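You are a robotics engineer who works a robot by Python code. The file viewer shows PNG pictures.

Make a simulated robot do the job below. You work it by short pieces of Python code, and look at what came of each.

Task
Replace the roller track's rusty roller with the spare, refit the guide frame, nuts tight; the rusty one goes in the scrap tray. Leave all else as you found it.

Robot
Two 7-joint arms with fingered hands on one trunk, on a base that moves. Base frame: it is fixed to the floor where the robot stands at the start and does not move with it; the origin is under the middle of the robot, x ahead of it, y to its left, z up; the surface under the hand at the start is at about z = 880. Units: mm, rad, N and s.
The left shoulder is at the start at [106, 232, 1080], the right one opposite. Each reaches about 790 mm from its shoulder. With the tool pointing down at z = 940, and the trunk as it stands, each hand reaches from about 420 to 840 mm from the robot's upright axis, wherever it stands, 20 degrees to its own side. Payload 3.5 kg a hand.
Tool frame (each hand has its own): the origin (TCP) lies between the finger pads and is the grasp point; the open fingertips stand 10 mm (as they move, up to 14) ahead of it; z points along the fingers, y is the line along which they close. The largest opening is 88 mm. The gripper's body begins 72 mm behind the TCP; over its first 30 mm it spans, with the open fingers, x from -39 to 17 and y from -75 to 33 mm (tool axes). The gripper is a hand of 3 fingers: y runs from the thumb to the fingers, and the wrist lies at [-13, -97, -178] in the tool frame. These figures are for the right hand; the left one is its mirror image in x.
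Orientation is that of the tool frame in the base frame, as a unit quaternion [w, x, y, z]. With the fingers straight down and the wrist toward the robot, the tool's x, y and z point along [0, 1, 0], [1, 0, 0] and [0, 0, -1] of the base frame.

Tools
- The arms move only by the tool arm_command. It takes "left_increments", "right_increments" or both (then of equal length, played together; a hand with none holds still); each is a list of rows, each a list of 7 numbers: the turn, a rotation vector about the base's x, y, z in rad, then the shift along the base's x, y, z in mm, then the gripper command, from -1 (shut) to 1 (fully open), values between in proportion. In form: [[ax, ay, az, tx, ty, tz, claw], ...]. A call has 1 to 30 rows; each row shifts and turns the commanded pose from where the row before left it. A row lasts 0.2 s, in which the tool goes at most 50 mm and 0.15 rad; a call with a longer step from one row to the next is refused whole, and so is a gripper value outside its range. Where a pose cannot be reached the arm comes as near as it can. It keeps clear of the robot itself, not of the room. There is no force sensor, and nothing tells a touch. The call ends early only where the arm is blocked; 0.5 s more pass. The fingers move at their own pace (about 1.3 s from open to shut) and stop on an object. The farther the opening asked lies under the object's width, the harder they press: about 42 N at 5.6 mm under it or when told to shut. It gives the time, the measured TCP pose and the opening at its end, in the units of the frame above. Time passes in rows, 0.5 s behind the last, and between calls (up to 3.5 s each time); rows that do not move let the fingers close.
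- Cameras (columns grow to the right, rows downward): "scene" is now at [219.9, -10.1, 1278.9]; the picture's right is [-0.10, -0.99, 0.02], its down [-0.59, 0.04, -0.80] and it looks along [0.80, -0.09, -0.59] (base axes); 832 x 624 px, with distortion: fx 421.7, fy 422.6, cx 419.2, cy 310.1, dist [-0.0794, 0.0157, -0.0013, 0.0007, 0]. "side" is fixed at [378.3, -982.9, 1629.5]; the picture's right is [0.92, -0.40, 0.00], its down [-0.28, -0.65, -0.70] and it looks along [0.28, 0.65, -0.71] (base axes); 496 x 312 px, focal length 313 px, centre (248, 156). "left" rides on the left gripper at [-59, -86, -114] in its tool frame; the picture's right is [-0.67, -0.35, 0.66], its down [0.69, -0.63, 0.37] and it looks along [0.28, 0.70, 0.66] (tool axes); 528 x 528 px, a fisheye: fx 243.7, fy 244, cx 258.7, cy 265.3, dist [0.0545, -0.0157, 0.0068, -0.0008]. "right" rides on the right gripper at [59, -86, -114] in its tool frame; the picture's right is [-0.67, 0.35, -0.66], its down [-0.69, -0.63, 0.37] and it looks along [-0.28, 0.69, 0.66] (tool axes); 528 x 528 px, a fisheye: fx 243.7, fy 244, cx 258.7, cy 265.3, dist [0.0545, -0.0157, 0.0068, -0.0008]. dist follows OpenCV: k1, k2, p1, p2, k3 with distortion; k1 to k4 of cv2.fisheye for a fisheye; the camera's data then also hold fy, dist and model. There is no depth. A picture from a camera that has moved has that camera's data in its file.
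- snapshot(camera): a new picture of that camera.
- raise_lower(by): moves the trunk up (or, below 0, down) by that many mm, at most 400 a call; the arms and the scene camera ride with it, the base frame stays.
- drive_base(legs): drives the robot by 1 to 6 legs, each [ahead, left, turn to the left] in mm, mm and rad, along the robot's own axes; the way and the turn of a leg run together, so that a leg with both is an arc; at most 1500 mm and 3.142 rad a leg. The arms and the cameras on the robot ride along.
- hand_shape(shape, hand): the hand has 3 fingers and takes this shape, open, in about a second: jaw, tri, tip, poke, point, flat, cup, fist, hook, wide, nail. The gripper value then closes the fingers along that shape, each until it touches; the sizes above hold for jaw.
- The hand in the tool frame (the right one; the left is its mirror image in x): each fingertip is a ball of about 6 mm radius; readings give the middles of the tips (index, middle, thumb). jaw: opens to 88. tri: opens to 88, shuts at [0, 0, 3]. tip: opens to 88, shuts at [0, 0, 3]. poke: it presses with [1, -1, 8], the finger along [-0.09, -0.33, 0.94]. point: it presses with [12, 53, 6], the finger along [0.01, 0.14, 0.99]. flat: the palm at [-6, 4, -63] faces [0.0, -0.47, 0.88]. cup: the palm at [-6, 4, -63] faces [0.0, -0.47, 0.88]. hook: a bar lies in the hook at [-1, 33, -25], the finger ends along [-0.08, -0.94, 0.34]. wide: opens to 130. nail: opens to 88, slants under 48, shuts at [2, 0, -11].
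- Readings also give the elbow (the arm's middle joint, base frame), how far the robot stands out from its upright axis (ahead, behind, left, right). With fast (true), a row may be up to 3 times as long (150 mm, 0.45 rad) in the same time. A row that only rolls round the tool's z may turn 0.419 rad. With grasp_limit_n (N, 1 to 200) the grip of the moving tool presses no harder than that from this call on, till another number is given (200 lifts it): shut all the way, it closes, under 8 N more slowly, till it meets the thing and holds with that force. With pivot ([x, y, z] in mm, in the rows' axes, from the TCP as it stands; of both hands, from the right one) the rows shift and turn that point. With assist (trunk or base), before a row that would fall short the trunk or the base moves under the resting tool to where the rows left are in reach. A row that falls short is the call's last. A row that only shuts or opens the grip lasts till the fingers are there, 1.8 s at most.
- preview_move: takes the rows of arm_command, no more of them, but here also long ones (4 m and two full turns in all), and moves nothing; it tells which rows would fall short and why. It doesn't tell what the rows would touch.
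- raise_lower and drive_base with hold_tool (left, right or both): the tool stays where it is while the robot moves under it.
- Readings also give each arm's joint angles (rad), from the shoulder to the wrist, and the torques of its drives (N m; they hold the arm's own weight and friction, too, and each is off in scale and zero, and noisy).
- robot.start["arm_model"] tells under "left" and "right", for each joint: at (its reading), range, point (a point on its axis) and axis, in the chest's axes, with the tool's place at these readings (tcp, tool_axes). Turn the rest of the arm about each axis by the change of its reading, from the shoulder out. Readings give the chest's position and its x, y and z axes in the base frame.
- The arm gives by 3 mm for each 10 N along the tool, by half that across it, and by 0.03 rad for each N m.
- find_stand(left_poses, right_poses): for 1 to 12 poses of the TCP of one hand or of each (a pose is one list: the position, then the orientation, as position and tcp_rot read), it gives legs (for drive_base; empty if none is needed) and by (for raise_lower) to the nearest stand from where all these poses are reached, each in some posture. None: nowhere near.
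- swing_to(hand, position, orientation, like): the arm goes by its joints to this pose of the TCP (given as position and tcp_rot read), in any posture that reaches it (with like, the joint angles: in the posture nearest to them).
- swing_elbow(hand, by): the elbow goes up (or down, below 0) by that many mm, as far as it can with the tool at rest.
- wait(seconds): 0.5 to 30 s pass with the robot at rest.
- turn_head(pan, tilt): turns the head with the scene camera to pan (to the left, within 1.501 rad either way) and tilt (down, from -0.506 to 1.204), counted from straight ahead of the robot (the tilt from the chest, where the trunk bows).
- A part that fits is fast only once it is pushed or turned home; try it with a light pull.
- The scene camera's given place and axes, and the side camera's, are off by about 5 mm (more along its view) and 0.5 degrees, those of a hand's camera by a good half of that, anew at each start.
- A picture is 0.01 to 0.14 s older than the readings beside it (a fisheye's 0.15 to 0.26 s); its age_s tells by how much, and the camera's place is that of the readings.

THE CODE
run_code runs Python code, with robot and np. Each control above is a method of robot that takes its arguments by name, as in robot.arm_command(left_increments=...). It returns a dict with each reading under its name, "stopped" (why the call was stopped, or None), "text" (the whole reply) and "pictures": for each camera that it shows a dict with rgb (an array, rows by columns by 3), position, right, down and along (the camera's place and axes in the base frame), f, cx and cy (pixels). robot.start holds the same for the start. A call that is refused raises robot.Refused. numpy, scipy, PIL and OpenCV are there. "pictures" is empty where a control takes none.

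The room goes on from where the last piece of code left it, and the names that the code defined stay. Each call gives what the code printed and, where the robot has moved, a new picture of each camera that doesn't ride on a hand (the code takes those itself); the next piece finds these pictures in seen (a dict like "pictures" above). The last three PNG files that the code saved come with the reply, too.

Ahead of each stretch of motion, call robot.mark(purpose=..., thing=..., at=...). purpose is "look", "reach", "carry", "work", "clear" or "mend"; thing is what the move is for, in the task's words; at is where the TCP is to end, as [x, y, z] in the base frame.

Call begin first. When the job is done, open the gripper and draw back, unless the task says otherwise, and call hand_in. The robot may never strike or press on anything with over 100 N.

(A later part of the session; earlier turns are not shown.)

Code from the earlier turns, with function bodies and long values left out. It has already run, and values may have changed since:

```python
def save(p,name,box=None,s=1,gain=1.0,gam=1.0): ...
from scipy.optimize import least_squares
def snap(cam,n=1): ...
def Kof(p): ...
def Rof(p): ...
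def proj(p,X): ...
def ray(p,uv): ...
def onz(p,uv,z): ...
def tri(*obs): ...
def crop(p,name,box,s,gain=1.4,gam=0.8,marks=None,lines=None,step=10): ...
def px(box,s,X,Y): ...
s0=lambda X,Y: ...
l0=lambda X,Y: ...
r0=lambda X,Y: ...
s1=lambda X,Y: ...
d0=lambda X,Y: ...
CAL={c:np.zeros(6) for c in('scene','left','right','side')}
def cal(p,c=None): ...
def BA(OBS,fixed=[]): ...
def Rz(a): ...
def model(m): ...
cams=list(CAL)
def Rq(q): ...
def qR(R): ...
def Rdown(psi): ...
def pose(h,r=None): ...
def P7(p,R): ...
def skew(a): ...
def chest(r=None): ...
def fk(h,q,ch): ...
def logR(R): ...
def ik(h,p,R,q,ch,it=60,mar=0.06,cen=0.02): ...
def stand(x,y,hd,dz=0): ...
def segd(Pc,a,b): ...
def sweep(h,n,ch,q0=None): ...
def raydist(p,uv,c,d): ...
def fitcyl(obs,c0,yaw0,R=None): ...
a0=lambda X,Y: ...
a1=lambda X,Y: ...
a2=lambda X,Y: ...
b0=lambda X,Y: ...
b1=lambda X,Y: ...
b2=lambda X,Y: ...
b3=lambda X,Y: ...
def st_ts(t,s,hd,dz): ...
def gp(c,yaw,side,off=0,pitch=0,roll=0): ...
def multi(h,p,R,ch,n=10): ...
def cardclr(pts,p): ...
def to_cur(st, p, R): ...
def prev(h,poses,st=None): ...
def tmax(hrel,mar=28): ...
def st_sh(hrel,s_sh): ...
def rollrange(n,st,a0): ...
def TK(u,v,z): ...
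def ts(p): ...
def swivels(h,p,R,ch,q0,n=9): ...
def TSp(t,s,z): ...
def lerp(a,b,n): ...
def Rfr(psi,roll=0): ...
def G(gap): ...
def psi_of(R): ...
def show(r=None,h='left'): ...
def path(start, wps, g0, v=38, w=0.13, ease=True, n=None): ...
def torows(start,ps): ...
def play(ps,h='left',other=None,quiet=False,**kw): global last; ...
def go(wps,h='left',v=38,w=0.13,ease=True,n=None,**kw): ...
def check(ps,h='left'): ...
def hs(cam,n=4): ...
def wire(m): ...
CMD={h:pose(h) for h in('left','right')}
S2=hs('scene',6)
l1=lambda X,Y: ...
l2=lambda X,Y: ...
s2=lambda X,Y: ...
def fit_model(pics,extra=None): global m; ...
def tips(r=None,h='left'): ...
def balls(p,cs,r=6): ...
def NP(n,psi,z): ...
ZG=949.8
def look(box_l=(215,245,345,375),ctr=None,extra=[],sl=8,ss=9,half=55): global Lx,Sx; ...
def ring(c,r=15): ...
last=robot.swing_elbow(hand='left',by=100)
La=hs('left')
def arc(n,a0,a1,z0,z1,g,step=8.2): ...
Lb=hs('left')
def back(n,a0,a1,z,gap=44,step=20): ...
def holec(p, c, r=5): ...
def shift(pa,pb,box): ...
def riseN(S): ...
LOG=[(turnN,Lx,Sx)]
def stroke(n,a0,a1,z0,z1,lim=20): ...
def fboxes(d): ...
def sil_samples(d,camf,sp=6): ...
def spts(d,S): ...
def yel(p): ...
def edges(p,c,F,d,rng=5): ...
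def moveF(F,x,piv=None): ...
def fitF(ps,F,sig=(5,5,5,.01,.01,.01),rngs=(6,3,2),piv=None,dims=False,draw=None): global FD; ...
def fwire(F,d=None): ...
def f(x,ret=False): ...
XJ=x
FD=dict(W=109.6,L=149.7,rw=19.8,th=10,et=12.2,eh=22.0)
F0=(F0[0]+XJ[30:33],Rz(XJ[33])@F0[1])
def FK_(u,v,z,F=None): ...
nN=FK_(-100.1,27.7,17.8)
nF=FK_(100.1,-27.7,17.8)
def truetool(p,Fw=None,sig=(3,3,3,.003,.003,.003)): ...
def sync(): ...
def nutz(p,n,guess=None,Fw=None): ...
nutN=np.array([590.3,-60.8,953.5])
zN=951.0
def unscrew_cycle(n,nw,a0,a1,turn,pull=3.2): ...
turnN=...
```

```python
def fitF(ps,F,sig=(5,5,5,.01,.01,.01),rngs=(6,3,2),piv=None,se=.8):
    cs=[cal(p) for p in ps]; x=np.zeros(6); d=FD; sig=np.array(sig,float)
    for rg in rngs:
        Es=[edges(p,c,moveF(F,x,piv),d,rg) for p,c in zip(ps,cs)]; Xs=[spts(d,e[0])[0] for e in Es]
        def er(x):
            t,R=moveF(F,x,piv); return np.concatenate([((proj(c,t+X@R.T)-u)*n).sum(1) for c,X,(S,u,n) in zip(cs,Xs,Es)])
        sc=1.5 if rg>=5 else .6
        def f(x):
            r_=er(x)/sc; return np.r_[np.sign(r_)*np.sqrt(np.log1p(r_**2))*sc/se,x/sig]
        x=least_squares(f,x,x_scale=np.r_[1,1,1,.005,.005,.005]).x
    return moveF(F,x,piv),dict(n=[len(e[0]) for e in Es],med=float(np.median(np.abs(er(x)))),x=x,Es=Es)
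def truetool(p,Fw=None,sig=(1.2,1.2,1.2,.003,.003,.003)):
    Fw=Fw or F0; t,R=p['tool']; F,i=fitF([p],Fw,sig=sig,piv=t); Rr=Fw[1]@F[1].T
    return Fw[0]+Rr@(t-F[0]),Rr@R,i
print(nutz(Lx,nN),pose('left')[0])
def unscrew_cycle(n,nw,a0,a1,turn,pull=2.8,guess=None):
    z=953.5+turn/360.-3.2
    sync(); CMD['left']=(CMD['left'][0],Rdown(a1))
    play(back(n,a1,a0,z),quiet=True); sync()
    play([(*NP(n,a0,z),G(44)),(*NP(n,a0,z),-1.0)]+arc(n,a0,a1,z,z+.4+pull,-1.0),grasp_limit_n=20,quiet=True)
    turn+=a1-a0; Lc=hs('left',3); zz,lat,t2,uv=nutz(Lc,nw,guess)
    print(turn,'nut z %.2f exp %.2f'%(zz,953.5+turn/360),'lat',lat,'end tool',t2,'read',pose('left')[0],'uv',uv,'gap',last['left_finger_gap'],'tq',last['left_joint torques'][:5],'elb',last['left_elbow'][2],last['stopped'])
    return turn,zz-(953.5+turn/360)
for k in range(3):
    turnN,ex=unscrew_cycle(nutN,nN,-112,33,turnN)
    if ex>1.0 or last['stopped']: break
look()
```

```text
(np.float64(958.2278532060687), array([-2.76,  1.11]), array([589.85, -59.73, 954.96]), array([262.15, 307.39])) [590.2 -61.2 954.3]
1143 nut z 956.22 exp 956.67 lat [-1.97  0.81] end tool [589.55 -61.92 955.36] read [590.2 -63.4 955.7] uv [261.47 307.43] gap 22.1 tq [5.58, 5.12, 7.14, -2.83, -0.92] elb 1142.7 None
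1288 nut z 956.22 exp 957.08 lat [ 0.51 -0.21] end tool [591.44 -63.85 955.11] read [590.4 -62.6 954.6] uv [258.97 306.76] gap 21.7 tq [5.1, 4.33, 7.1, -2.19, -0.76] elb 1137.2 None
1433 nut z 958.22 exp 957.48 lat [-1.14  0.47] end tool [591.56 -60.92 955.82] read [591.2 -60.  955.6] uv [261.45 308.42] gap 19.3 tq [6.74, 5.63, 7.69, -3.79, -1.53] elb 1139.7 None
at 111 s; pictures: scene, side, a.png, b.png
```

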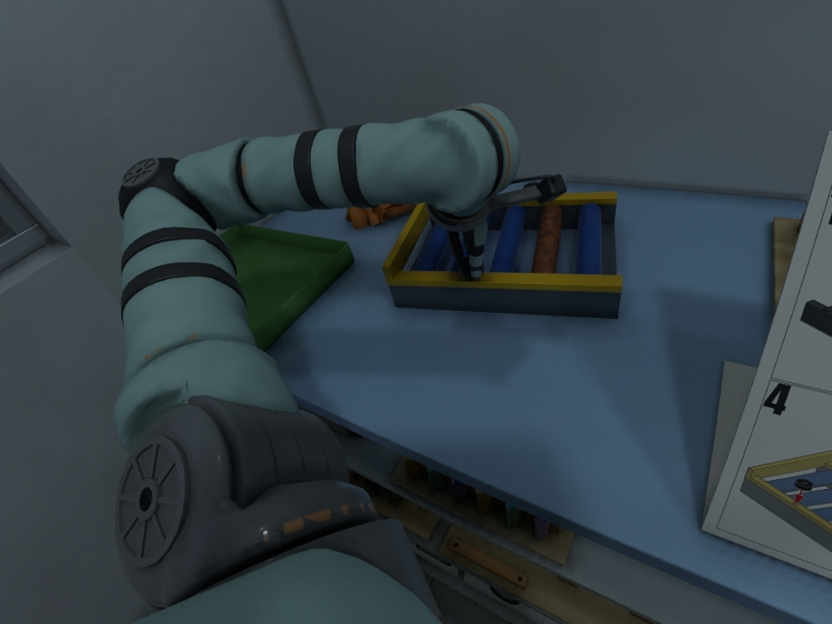

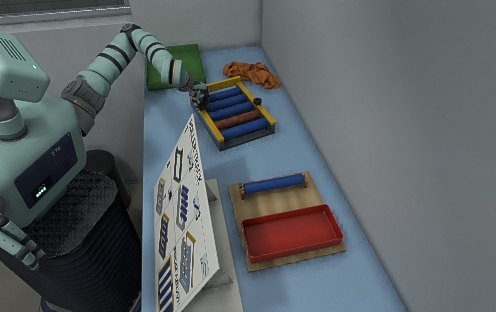

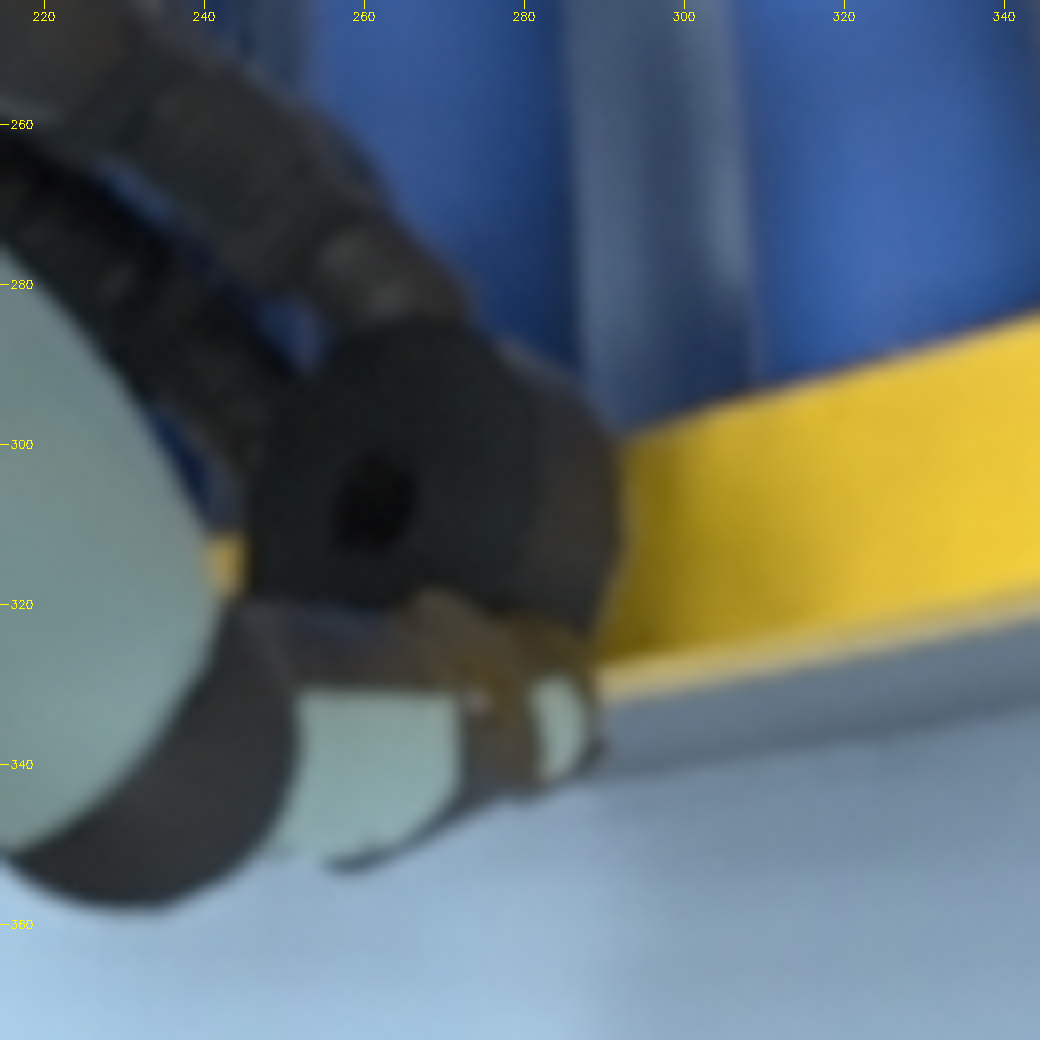

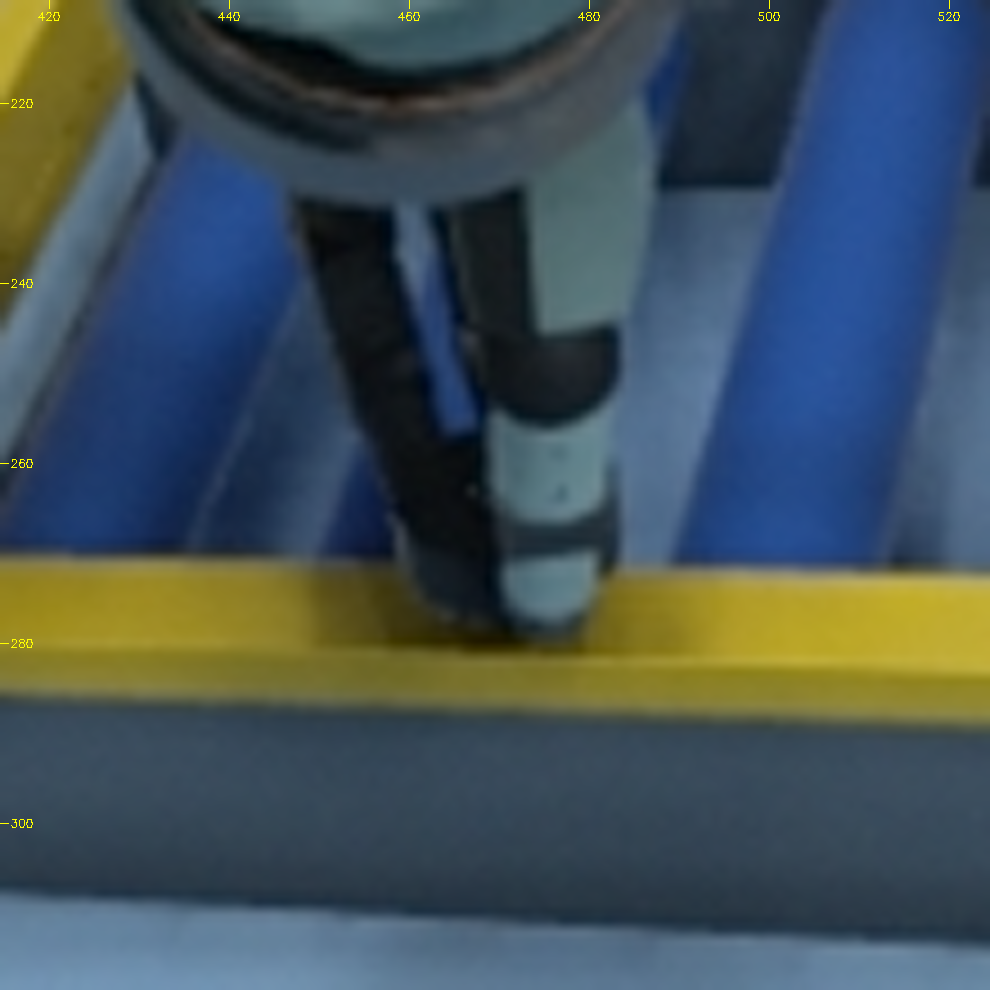

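```python
def nutz(p,n,guess=None,Fw=None):
    t,R,i=truetool(p,Fw,sig=(4,4,4,.004,.004,.004)); c=cal(p); t0,R0_=p['tool']; Rr=R@R0_.T
    uv=holec(p,guess or (260,305),9); o=t+Rr@(c['position']-t0); d=Rr@ray(c,uv)
    k=((n-o)[:2]@d[:2])/(d[:2]@d[:2]); X=o+k*d
    return X[2],X[:2]-n[:2],t,uv
print(nutz(Lx,nN))
sync(); CMD['left']=(CMD['left'][0],Rdown(33))
play(back(nutN,33,-112,953.5+turnN/360-3.2))
look(); print(nutz(Lx,nN))
def riseN(S,g=0):
    s=shift(S2,S,(375,272,445,312))*.5+shift(S2,S,(560,262,628,320))*.5
    return holec(S,np.array([469.7,263.6])+s+g*np.array([-.11,-.63]),4)-s-holec(S2,(469.7,263.6),4)
print(riseN(Sx,4))
F,i=fitF([Sx],F0,sig=(5,5,1,.002,.002,.02)); print(i['x'][:3],i['x'][3:]*57.3)
F,i=fitF([S2],F0,sig=(5,5,1,.002,.002,.02)); print(i['x'][:3],i['x'][3:]*57.3)
```

```text
(np.float64(966.4044405213583), array([-4.37,  1.8 ]), array([590.97, -52.91, 956.53]), array([261.5 , 308.27]))
t 114.7 left p [587.4 -63.  956.9] psi -111.9 dp [-1.7  -3.23  2.62] dr [-0.09  0.13  0.1 ] gap 44.0 stop None
   tips [[-5.0, 28.4, 4.2], [8.7, 28.6, 3.1], [-0.9, -28.4, 2.5]] q [-0.157, 1.377, 0.796, 1.789, 2.789, -2.08, -0.311] elb [424.5, 187.8, 1022.6] tq [4.34, 11.68, 5.56, -0.42, 0.19, 0.65, 0.01] chest [50.5, -200.6, 1067.1]
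(np.float64(962.6059139847673), array([-2.64, -0.59]), array([586.67, -64.31, 957.82]), array([265.54, 305.89]))
[-0.09 -3.15]
[ 0.48 -0.27 -0.37] [ 0.02 -0.02  0.12]
[ 0.43 -0.16 -0.34] [ 0.02 -0.04  0.08]
at 115 s; pictures: scene, side, a.png, b.png
```

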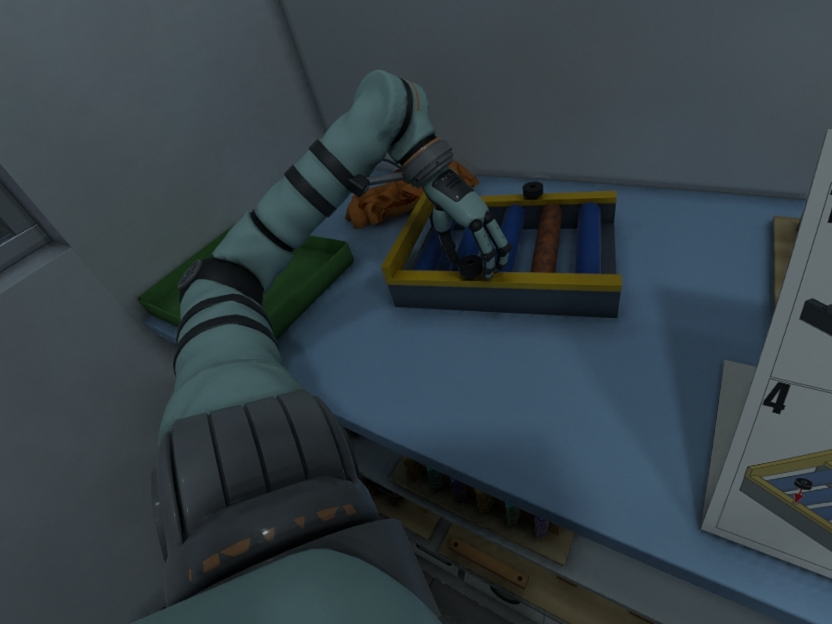

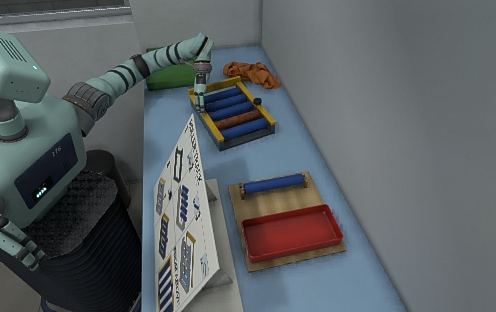

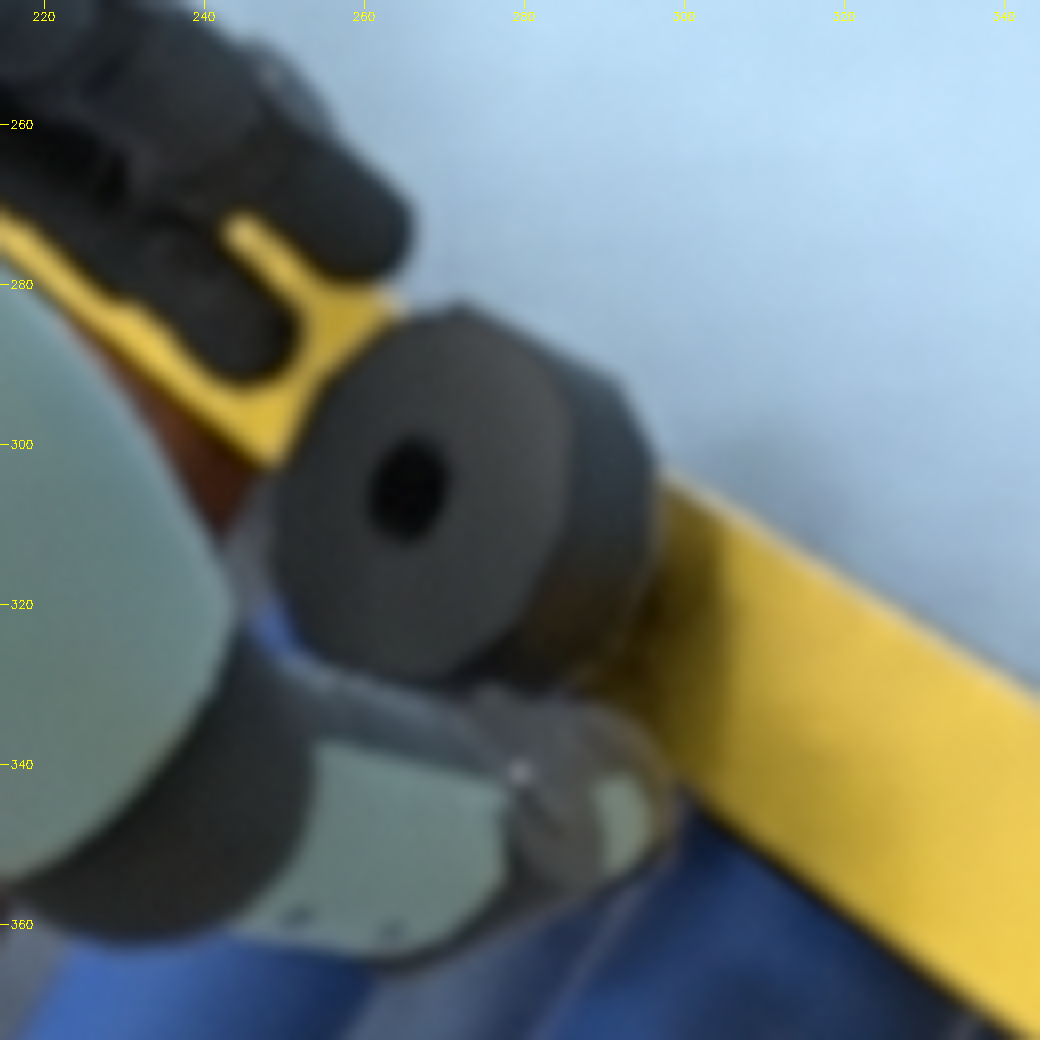

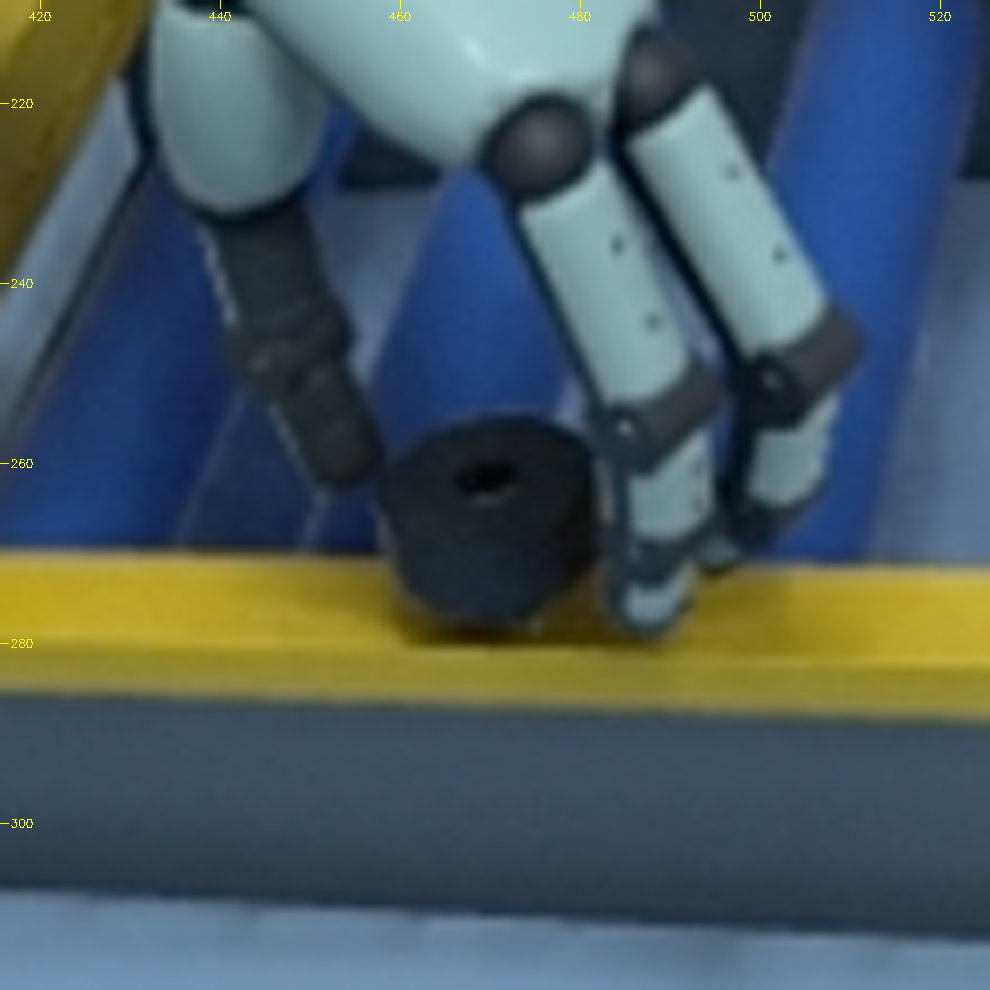

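```python
sync(); CMD['left']=(CMD['left'][0]+[0,0,-.5],Rdown(-112))
def roll(p,a0,a1,g,step=18):
    k=int(np.ceil(abs(a1-a0)/step))+1; wt=np.ones(k); wt[[0,-1]]=0.5; f=np.cumsum(wt)/wt.sum()
    return [(p,Rdown(a0+(a1-a0)*x),g) for x in f]
DP=[]
def cyc(n,a0,a1,turn,pitch=1.1,pull=3.5):
    z=953.5+turn/360.*pitch-4.2; p=np.array([n[0],n[1],z]); pu=p+[0,0,pull]
    play([(p,Rdown(a0),G(44)),(p,Rdown(a0),-1.0)]+roll(p,a0,a1,-1.0)+[(pu,Rdown(a1),-1.0)],grasp_limit_n=20,quiet=True)
    turn+=a1-a0; Lc=hs('left',2); uv=holec(Lc,(260,306),9)
    print(turn,'t',last['time_s'],'dp',pose('left')[0]-CMD['left'][0],'uv',uv,'gap',last['left_finger_gap'],'tq',last['left_joint torques'][:6],last['stopped'])
    return turn,uv
def ret(n,a0,a1,turn,pitch=1.1):
    z=953.5+turn/360.*pitch-4.2; p=np.array([n[0],n[1],z]); pu=CMD['left'][0]
    play([(p,Rdown(a1),-1.0),(p,Rdown(a1),G(44))]+roll(p,a1,a0,G(44),20),quiet=True)
    dp=pose('left')[0]-CMD['left'][0]; DP.append(dp)
    return dp
for k in range(2):
    turnN,uv=cyc(nutN,-112,33,turnN)
    if last['left_joint torques'][4]>-1.1: break
    dp=ret(nutN,-112,33,turnN); Sx=hs('scene',3); Lx=hs('left',2); print('   open dp',dp,'rise',riseN(Sx,turnN/360*1.1)[1]/-.63,holec(Lx,(262,304),9))
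look()
```

```text
1578 t 118.8 dp [ 0.4  -0.1   0.62] uv [262.49 304.04] gap 21.1 tq [4.64, 4.08, 6.71, -3.27, -1.32, -0.33] None
   open dp [ 1.4   0.   -0.42] rise 5.356019102399271 [262.87 299.55]
1723 t 126.5 dp [-0.3   0.    0.78] uv [264.62 303.95] gap 20.3 tq [5.88, 5.27, 7.03, -4.34, -1.52, -0.22] None
   open dp [0.   0.8  0.24] rise 5.6834471682198755 [263.84 300.35]
at 130 s; pictures: scene, side, a.png, b.png
```

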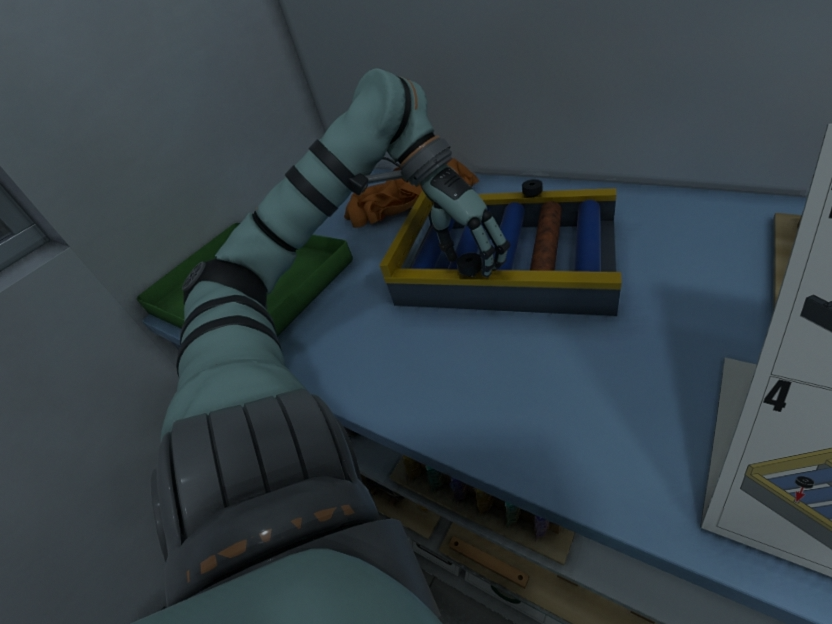

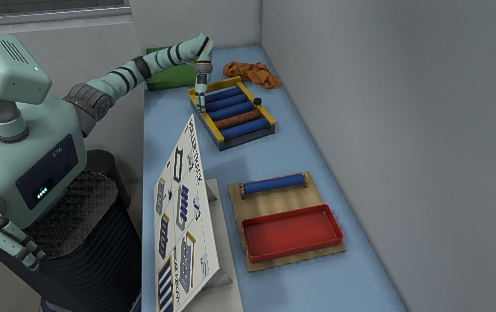

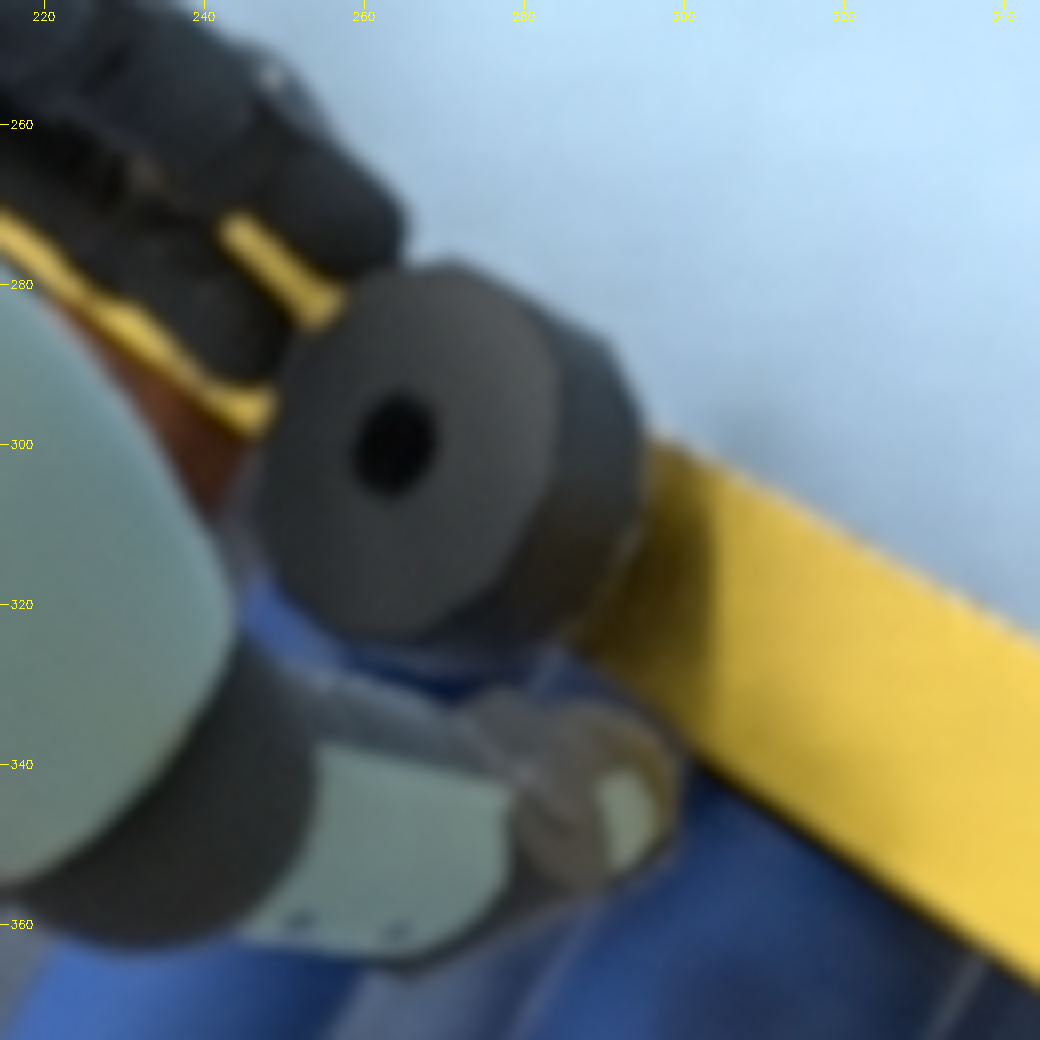

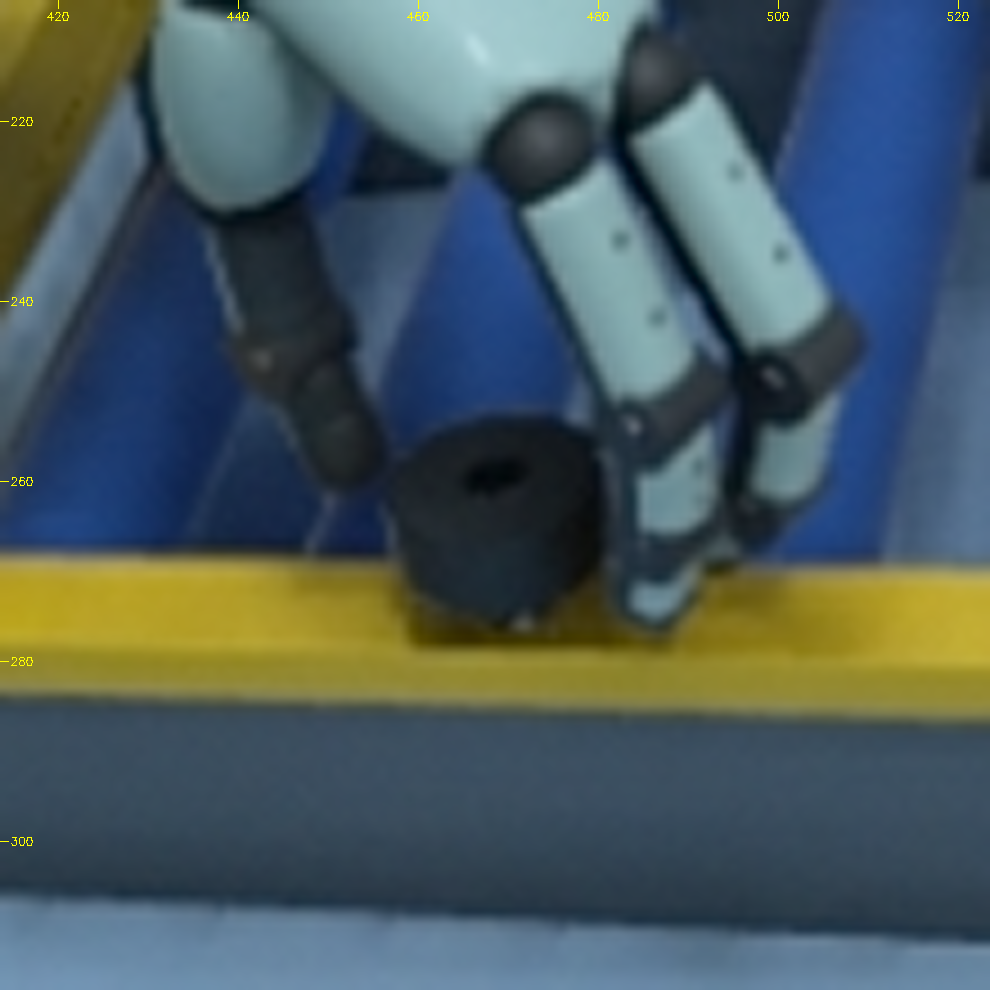

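```python
def cycle2(n,a0,a1,turn,rise,pull=4.0,test=True):
    z=953.5+turn/360.-4.2; p=np.array([n[0],n[1],z]); pu=p+[0,0,pull]; p2=p+[0,0,(a1-a0)/360.]
    ps=[(p,Rdown(a0),-1.0)]
    if test:
        play(ps+[(pu,Rdown(a0),-1.0)],grasp_limit_n=20,quiet=True); ps=[(p2,Rdown(a0),-1.0)]
        S=hs('scene',3); rs=rise(S,turn/360+.6)[1]/-.63; uv=holec(hs('left',2),(263,302),9)
        print(turn,'t',last['time_s'],'pulled: rise %.2f exp %.2f'%(rs,turn/360+.8),'uv',uv,'dp',pose('left')[0]-CMD['left'][0],'tq',last['left_joint torques'][:6],last['stopped'])
        if rs>turn/360+.8+1.3: return turn,True
    else: ps+=[(p2,Rdown(a0),-1.0)]
    play(ps+roll(p2,a0,a1,-1.0)+[(p2,Rdown(a1),G(44))]+roll(p2,a1,a0,G(44),20),grasp_limit_n=20,quiet=True)
    turn+=a1-a0; S=hs('scene',3); uv=holec(hs('left',2),(263,302),9)
    print('   ',turn,'open: rise %.2f exp %.2f'%(rise(S,turn/360+.6)[1]/-.63,turn/360+.8),'uv',uv,'dp',pose('left')[0]-CMD['left'][0],'elb',last['left_elbow'][2],last['stopped'])
    return turn,False
for k in range(3):
    turnN,free=cycle2(nutN,-112,33,turnN,riseN)
    if free or last['stopped']: break
look()
```

```text
1723 t 132.3 pulled: rise 7.75 exp 5.59 uv [263.83 301.04] dp [2.3  0.5  0.21] tq [3.59, 11.56, 6.27, -0.23, 0.38, 0.32] None
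at 132 s; pictures: scene, side, a.png, b.png
```

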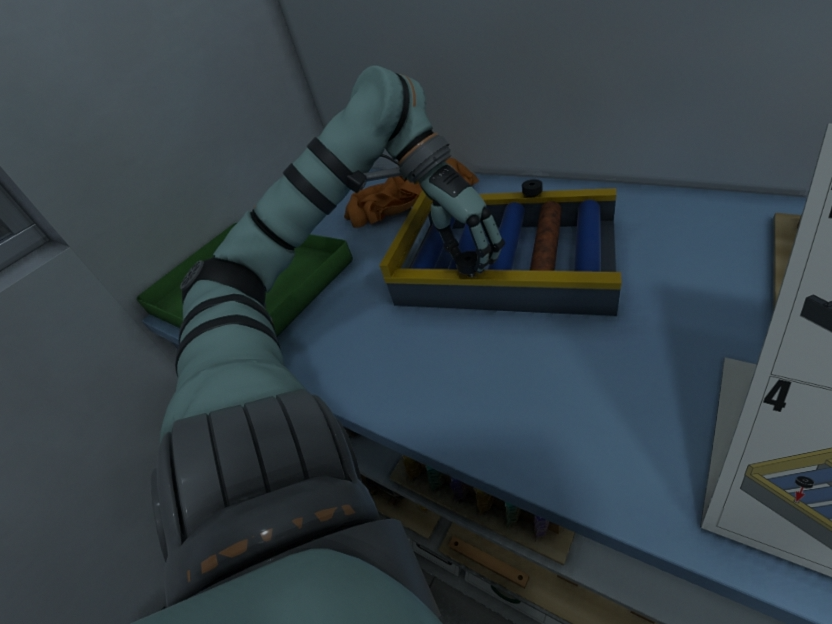

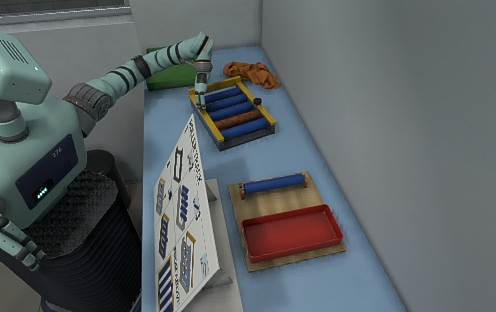

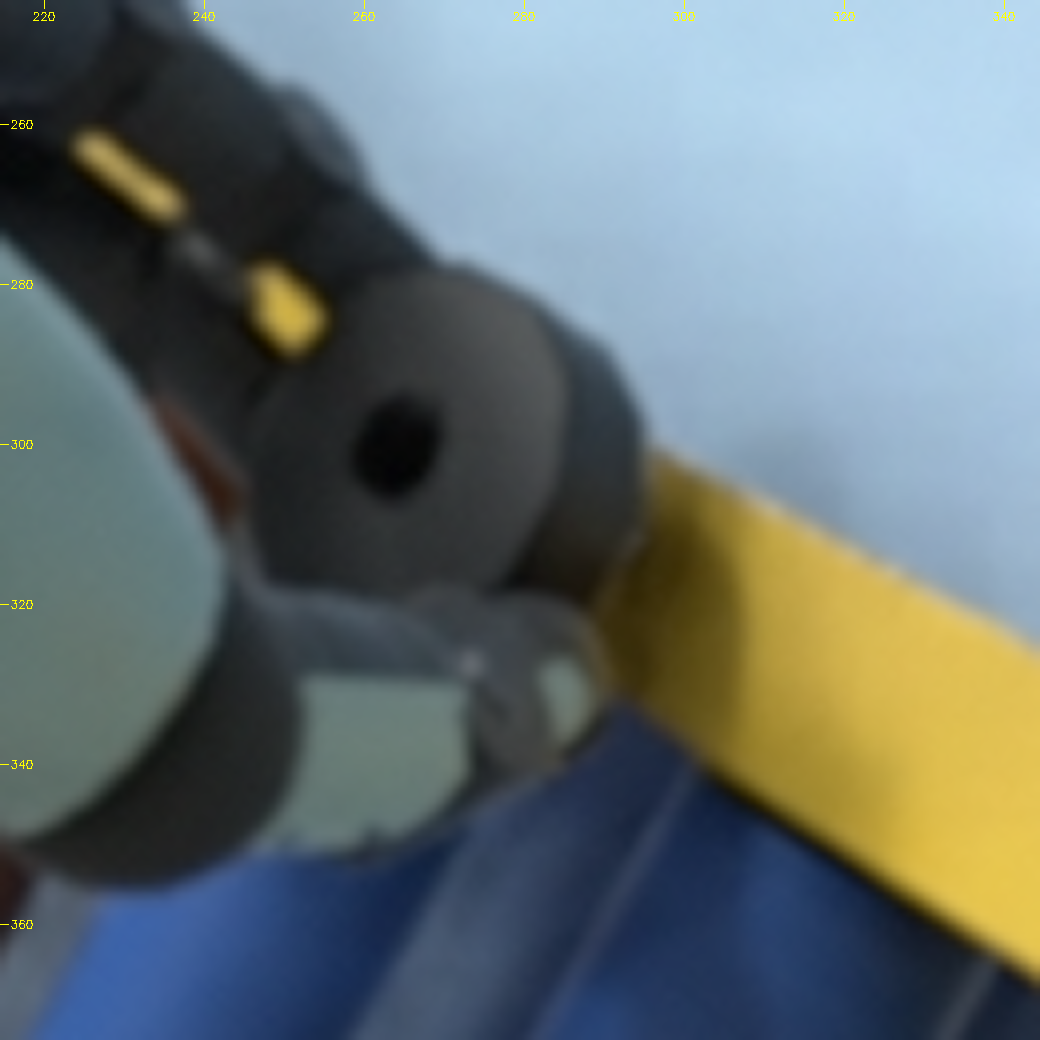

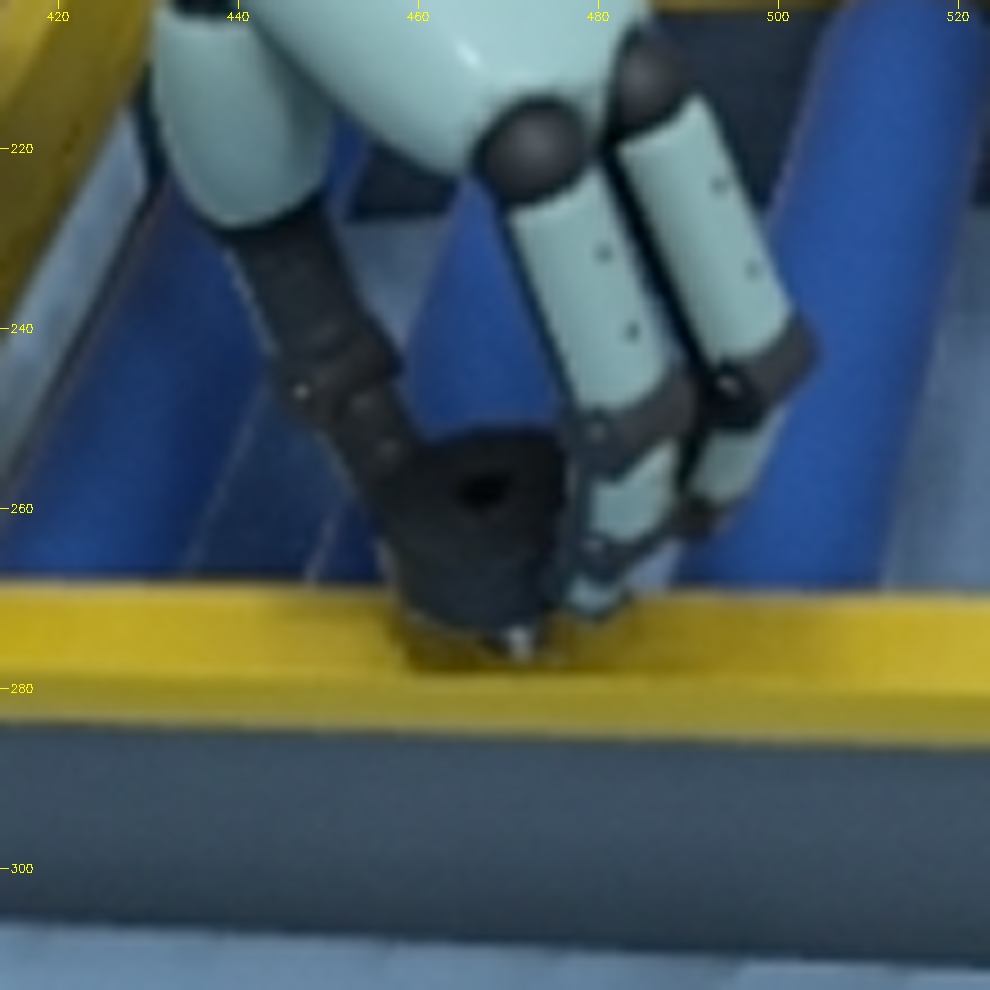

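```python
robot.mark(purpose='carry',thing='near nut',at=[480,-30,896])
p0=CMD['left'][0].copy(); print(p0)
play([(p0+[0,0,d],Rdown(-112),-1.0) for d in(3,7)])
look(); print(riseN(Sx,15)[1]/-.63,holec(Lx,(263,302),9))
```

```text
[590.3  -60.8  958.09]
t 133.0 left p [590.9 -61.9 964.3] psi -111.4 dp [ 0.6  -1.1  -0.79] dr [0.04 0.22 0.57] gap 23.7 stop None
   tips [[-4.3, 20.0, 2.8], [9.5, 14.3, 2.6], [0.5, -18.2, 2.4]] q [-0.141, 1.391, 0.817, 1.77, 2.82, -2.119, -0.269] elb [429.8, 184.8, 1021.7] tq [4.46, 11.6, 5.76, -0.17, 0.25, 0.64, 0.0] chest [50.7, -201.9, 1065.9]
13.25492450492424 [264.12 301.  ]
at 133 s; pictures: scene, side, a.png, b.png
```

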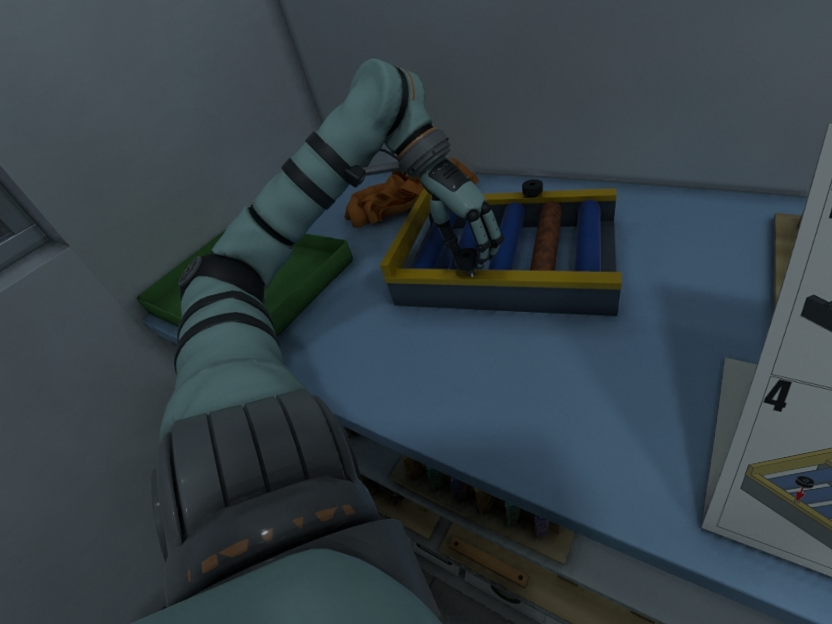

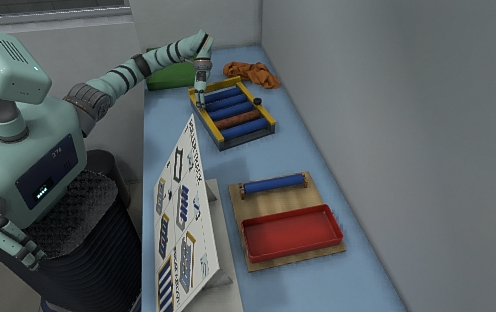

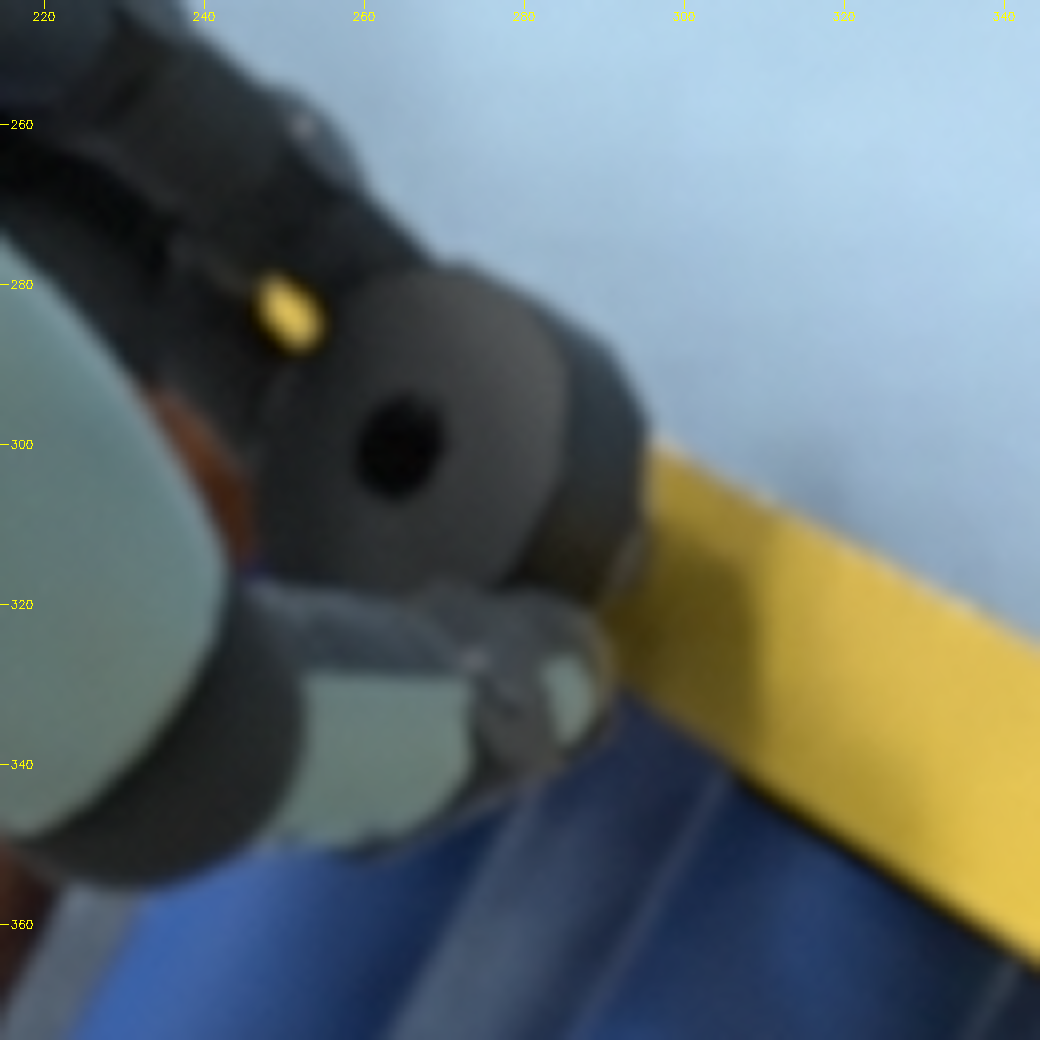

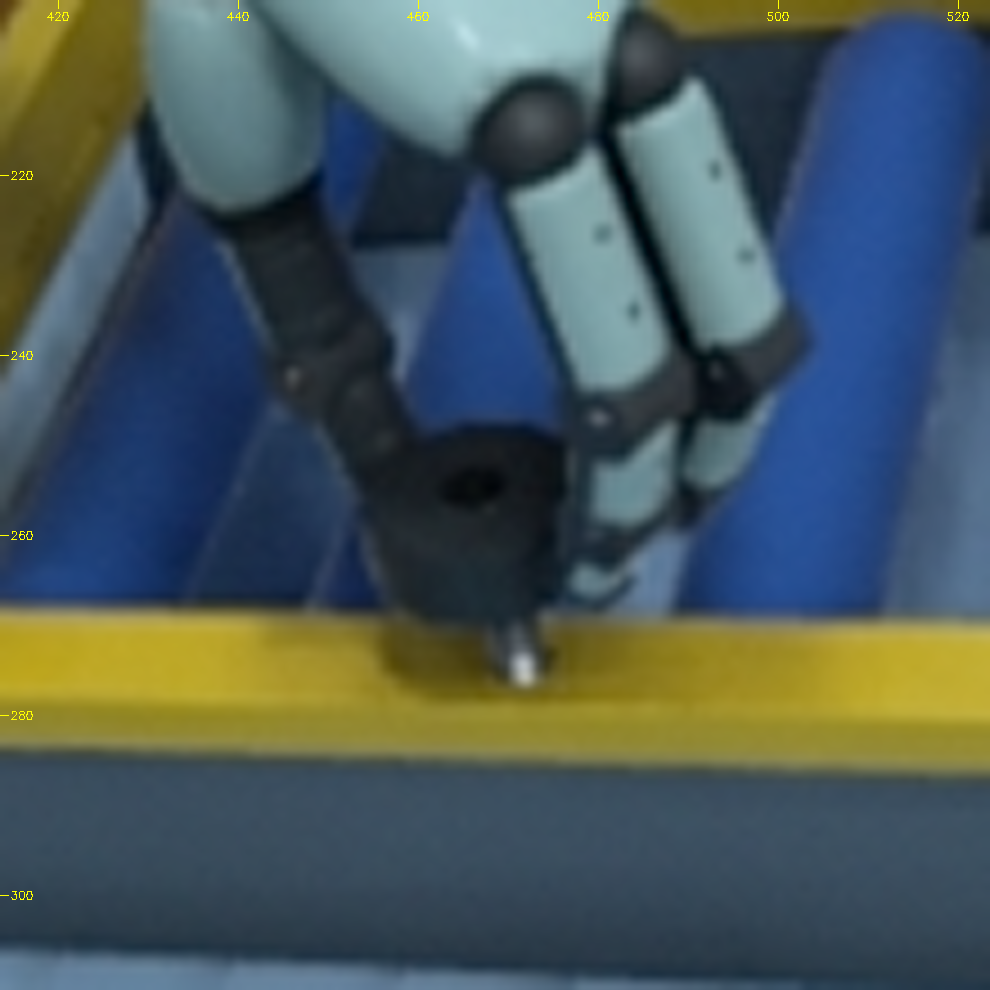

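```python
def intool(p,uv,ax=1,val=0.):
    c=cal(p); t,R=p['tool']; o=R.T@(c['position']-t); d=R.T@ray(c,uv); return o+d*(val-o[ax])/d[ax]
print(intool(Lx,holec(Lx,(263,302),9),1,0),intool(Lx,holec(Lx,(263,302),9),1,-1))
ZT=F0[0][2]-55.2
spotN=np.array([528,-130,ZT+17.8-3.5]); spotF=np.array([532,-205,ZT+17.8-3.5])
p0=CMD['left'][0].copy()
ps=[(p0+[0,0,5],Rdown(-111),-1.0),(p0+[0,0,13],Rdown(-108),-1.0)]
ps+=path(ps[-1],[(p0+[-8,-8,20],Rdown(-104),-1.0),(np.r_[spotN[:2]+[6,8],965],Rdown(-85),-1.0),(spotN+[0,0,25],Rdown(-80),-1.0)],-1.0,v=28)
ps+=[(spotN+[0,0,d],Rdown(-80),-1.0) for d in(15,8,4)]
print(check(ps),len(ps)); play(ps)
look(extra=[ring(np.r_[spotN[:2],ZT])])
```

```text
[-0.63  0.   -4.31] [-1.27 -1.   -5.55]
None 12
t 135.7 left p [ 528.5 -129.3  901.1] psi -79.8 dp [0.5  0.7  2.29] dr [0.21 0.25 0.21] gap 22.7 stop None
   tips [[-6.3, 19.9, 2.2], [9.5, 14.3, 2.6], [0.5, -18.2, 2.4]] q [-0.206, 1.164, 0.752, 2.307, 2.126, -1.648, 0.279] elb [393.9, 195.9, 964.7] tq [1.59, 8.96, 5.48, -0.08, 0.08, 0.55, 0.03] chest [50.5, -202.1, 1065.8]
at 136 s; pictures: scene, side, a.png, b.png
```

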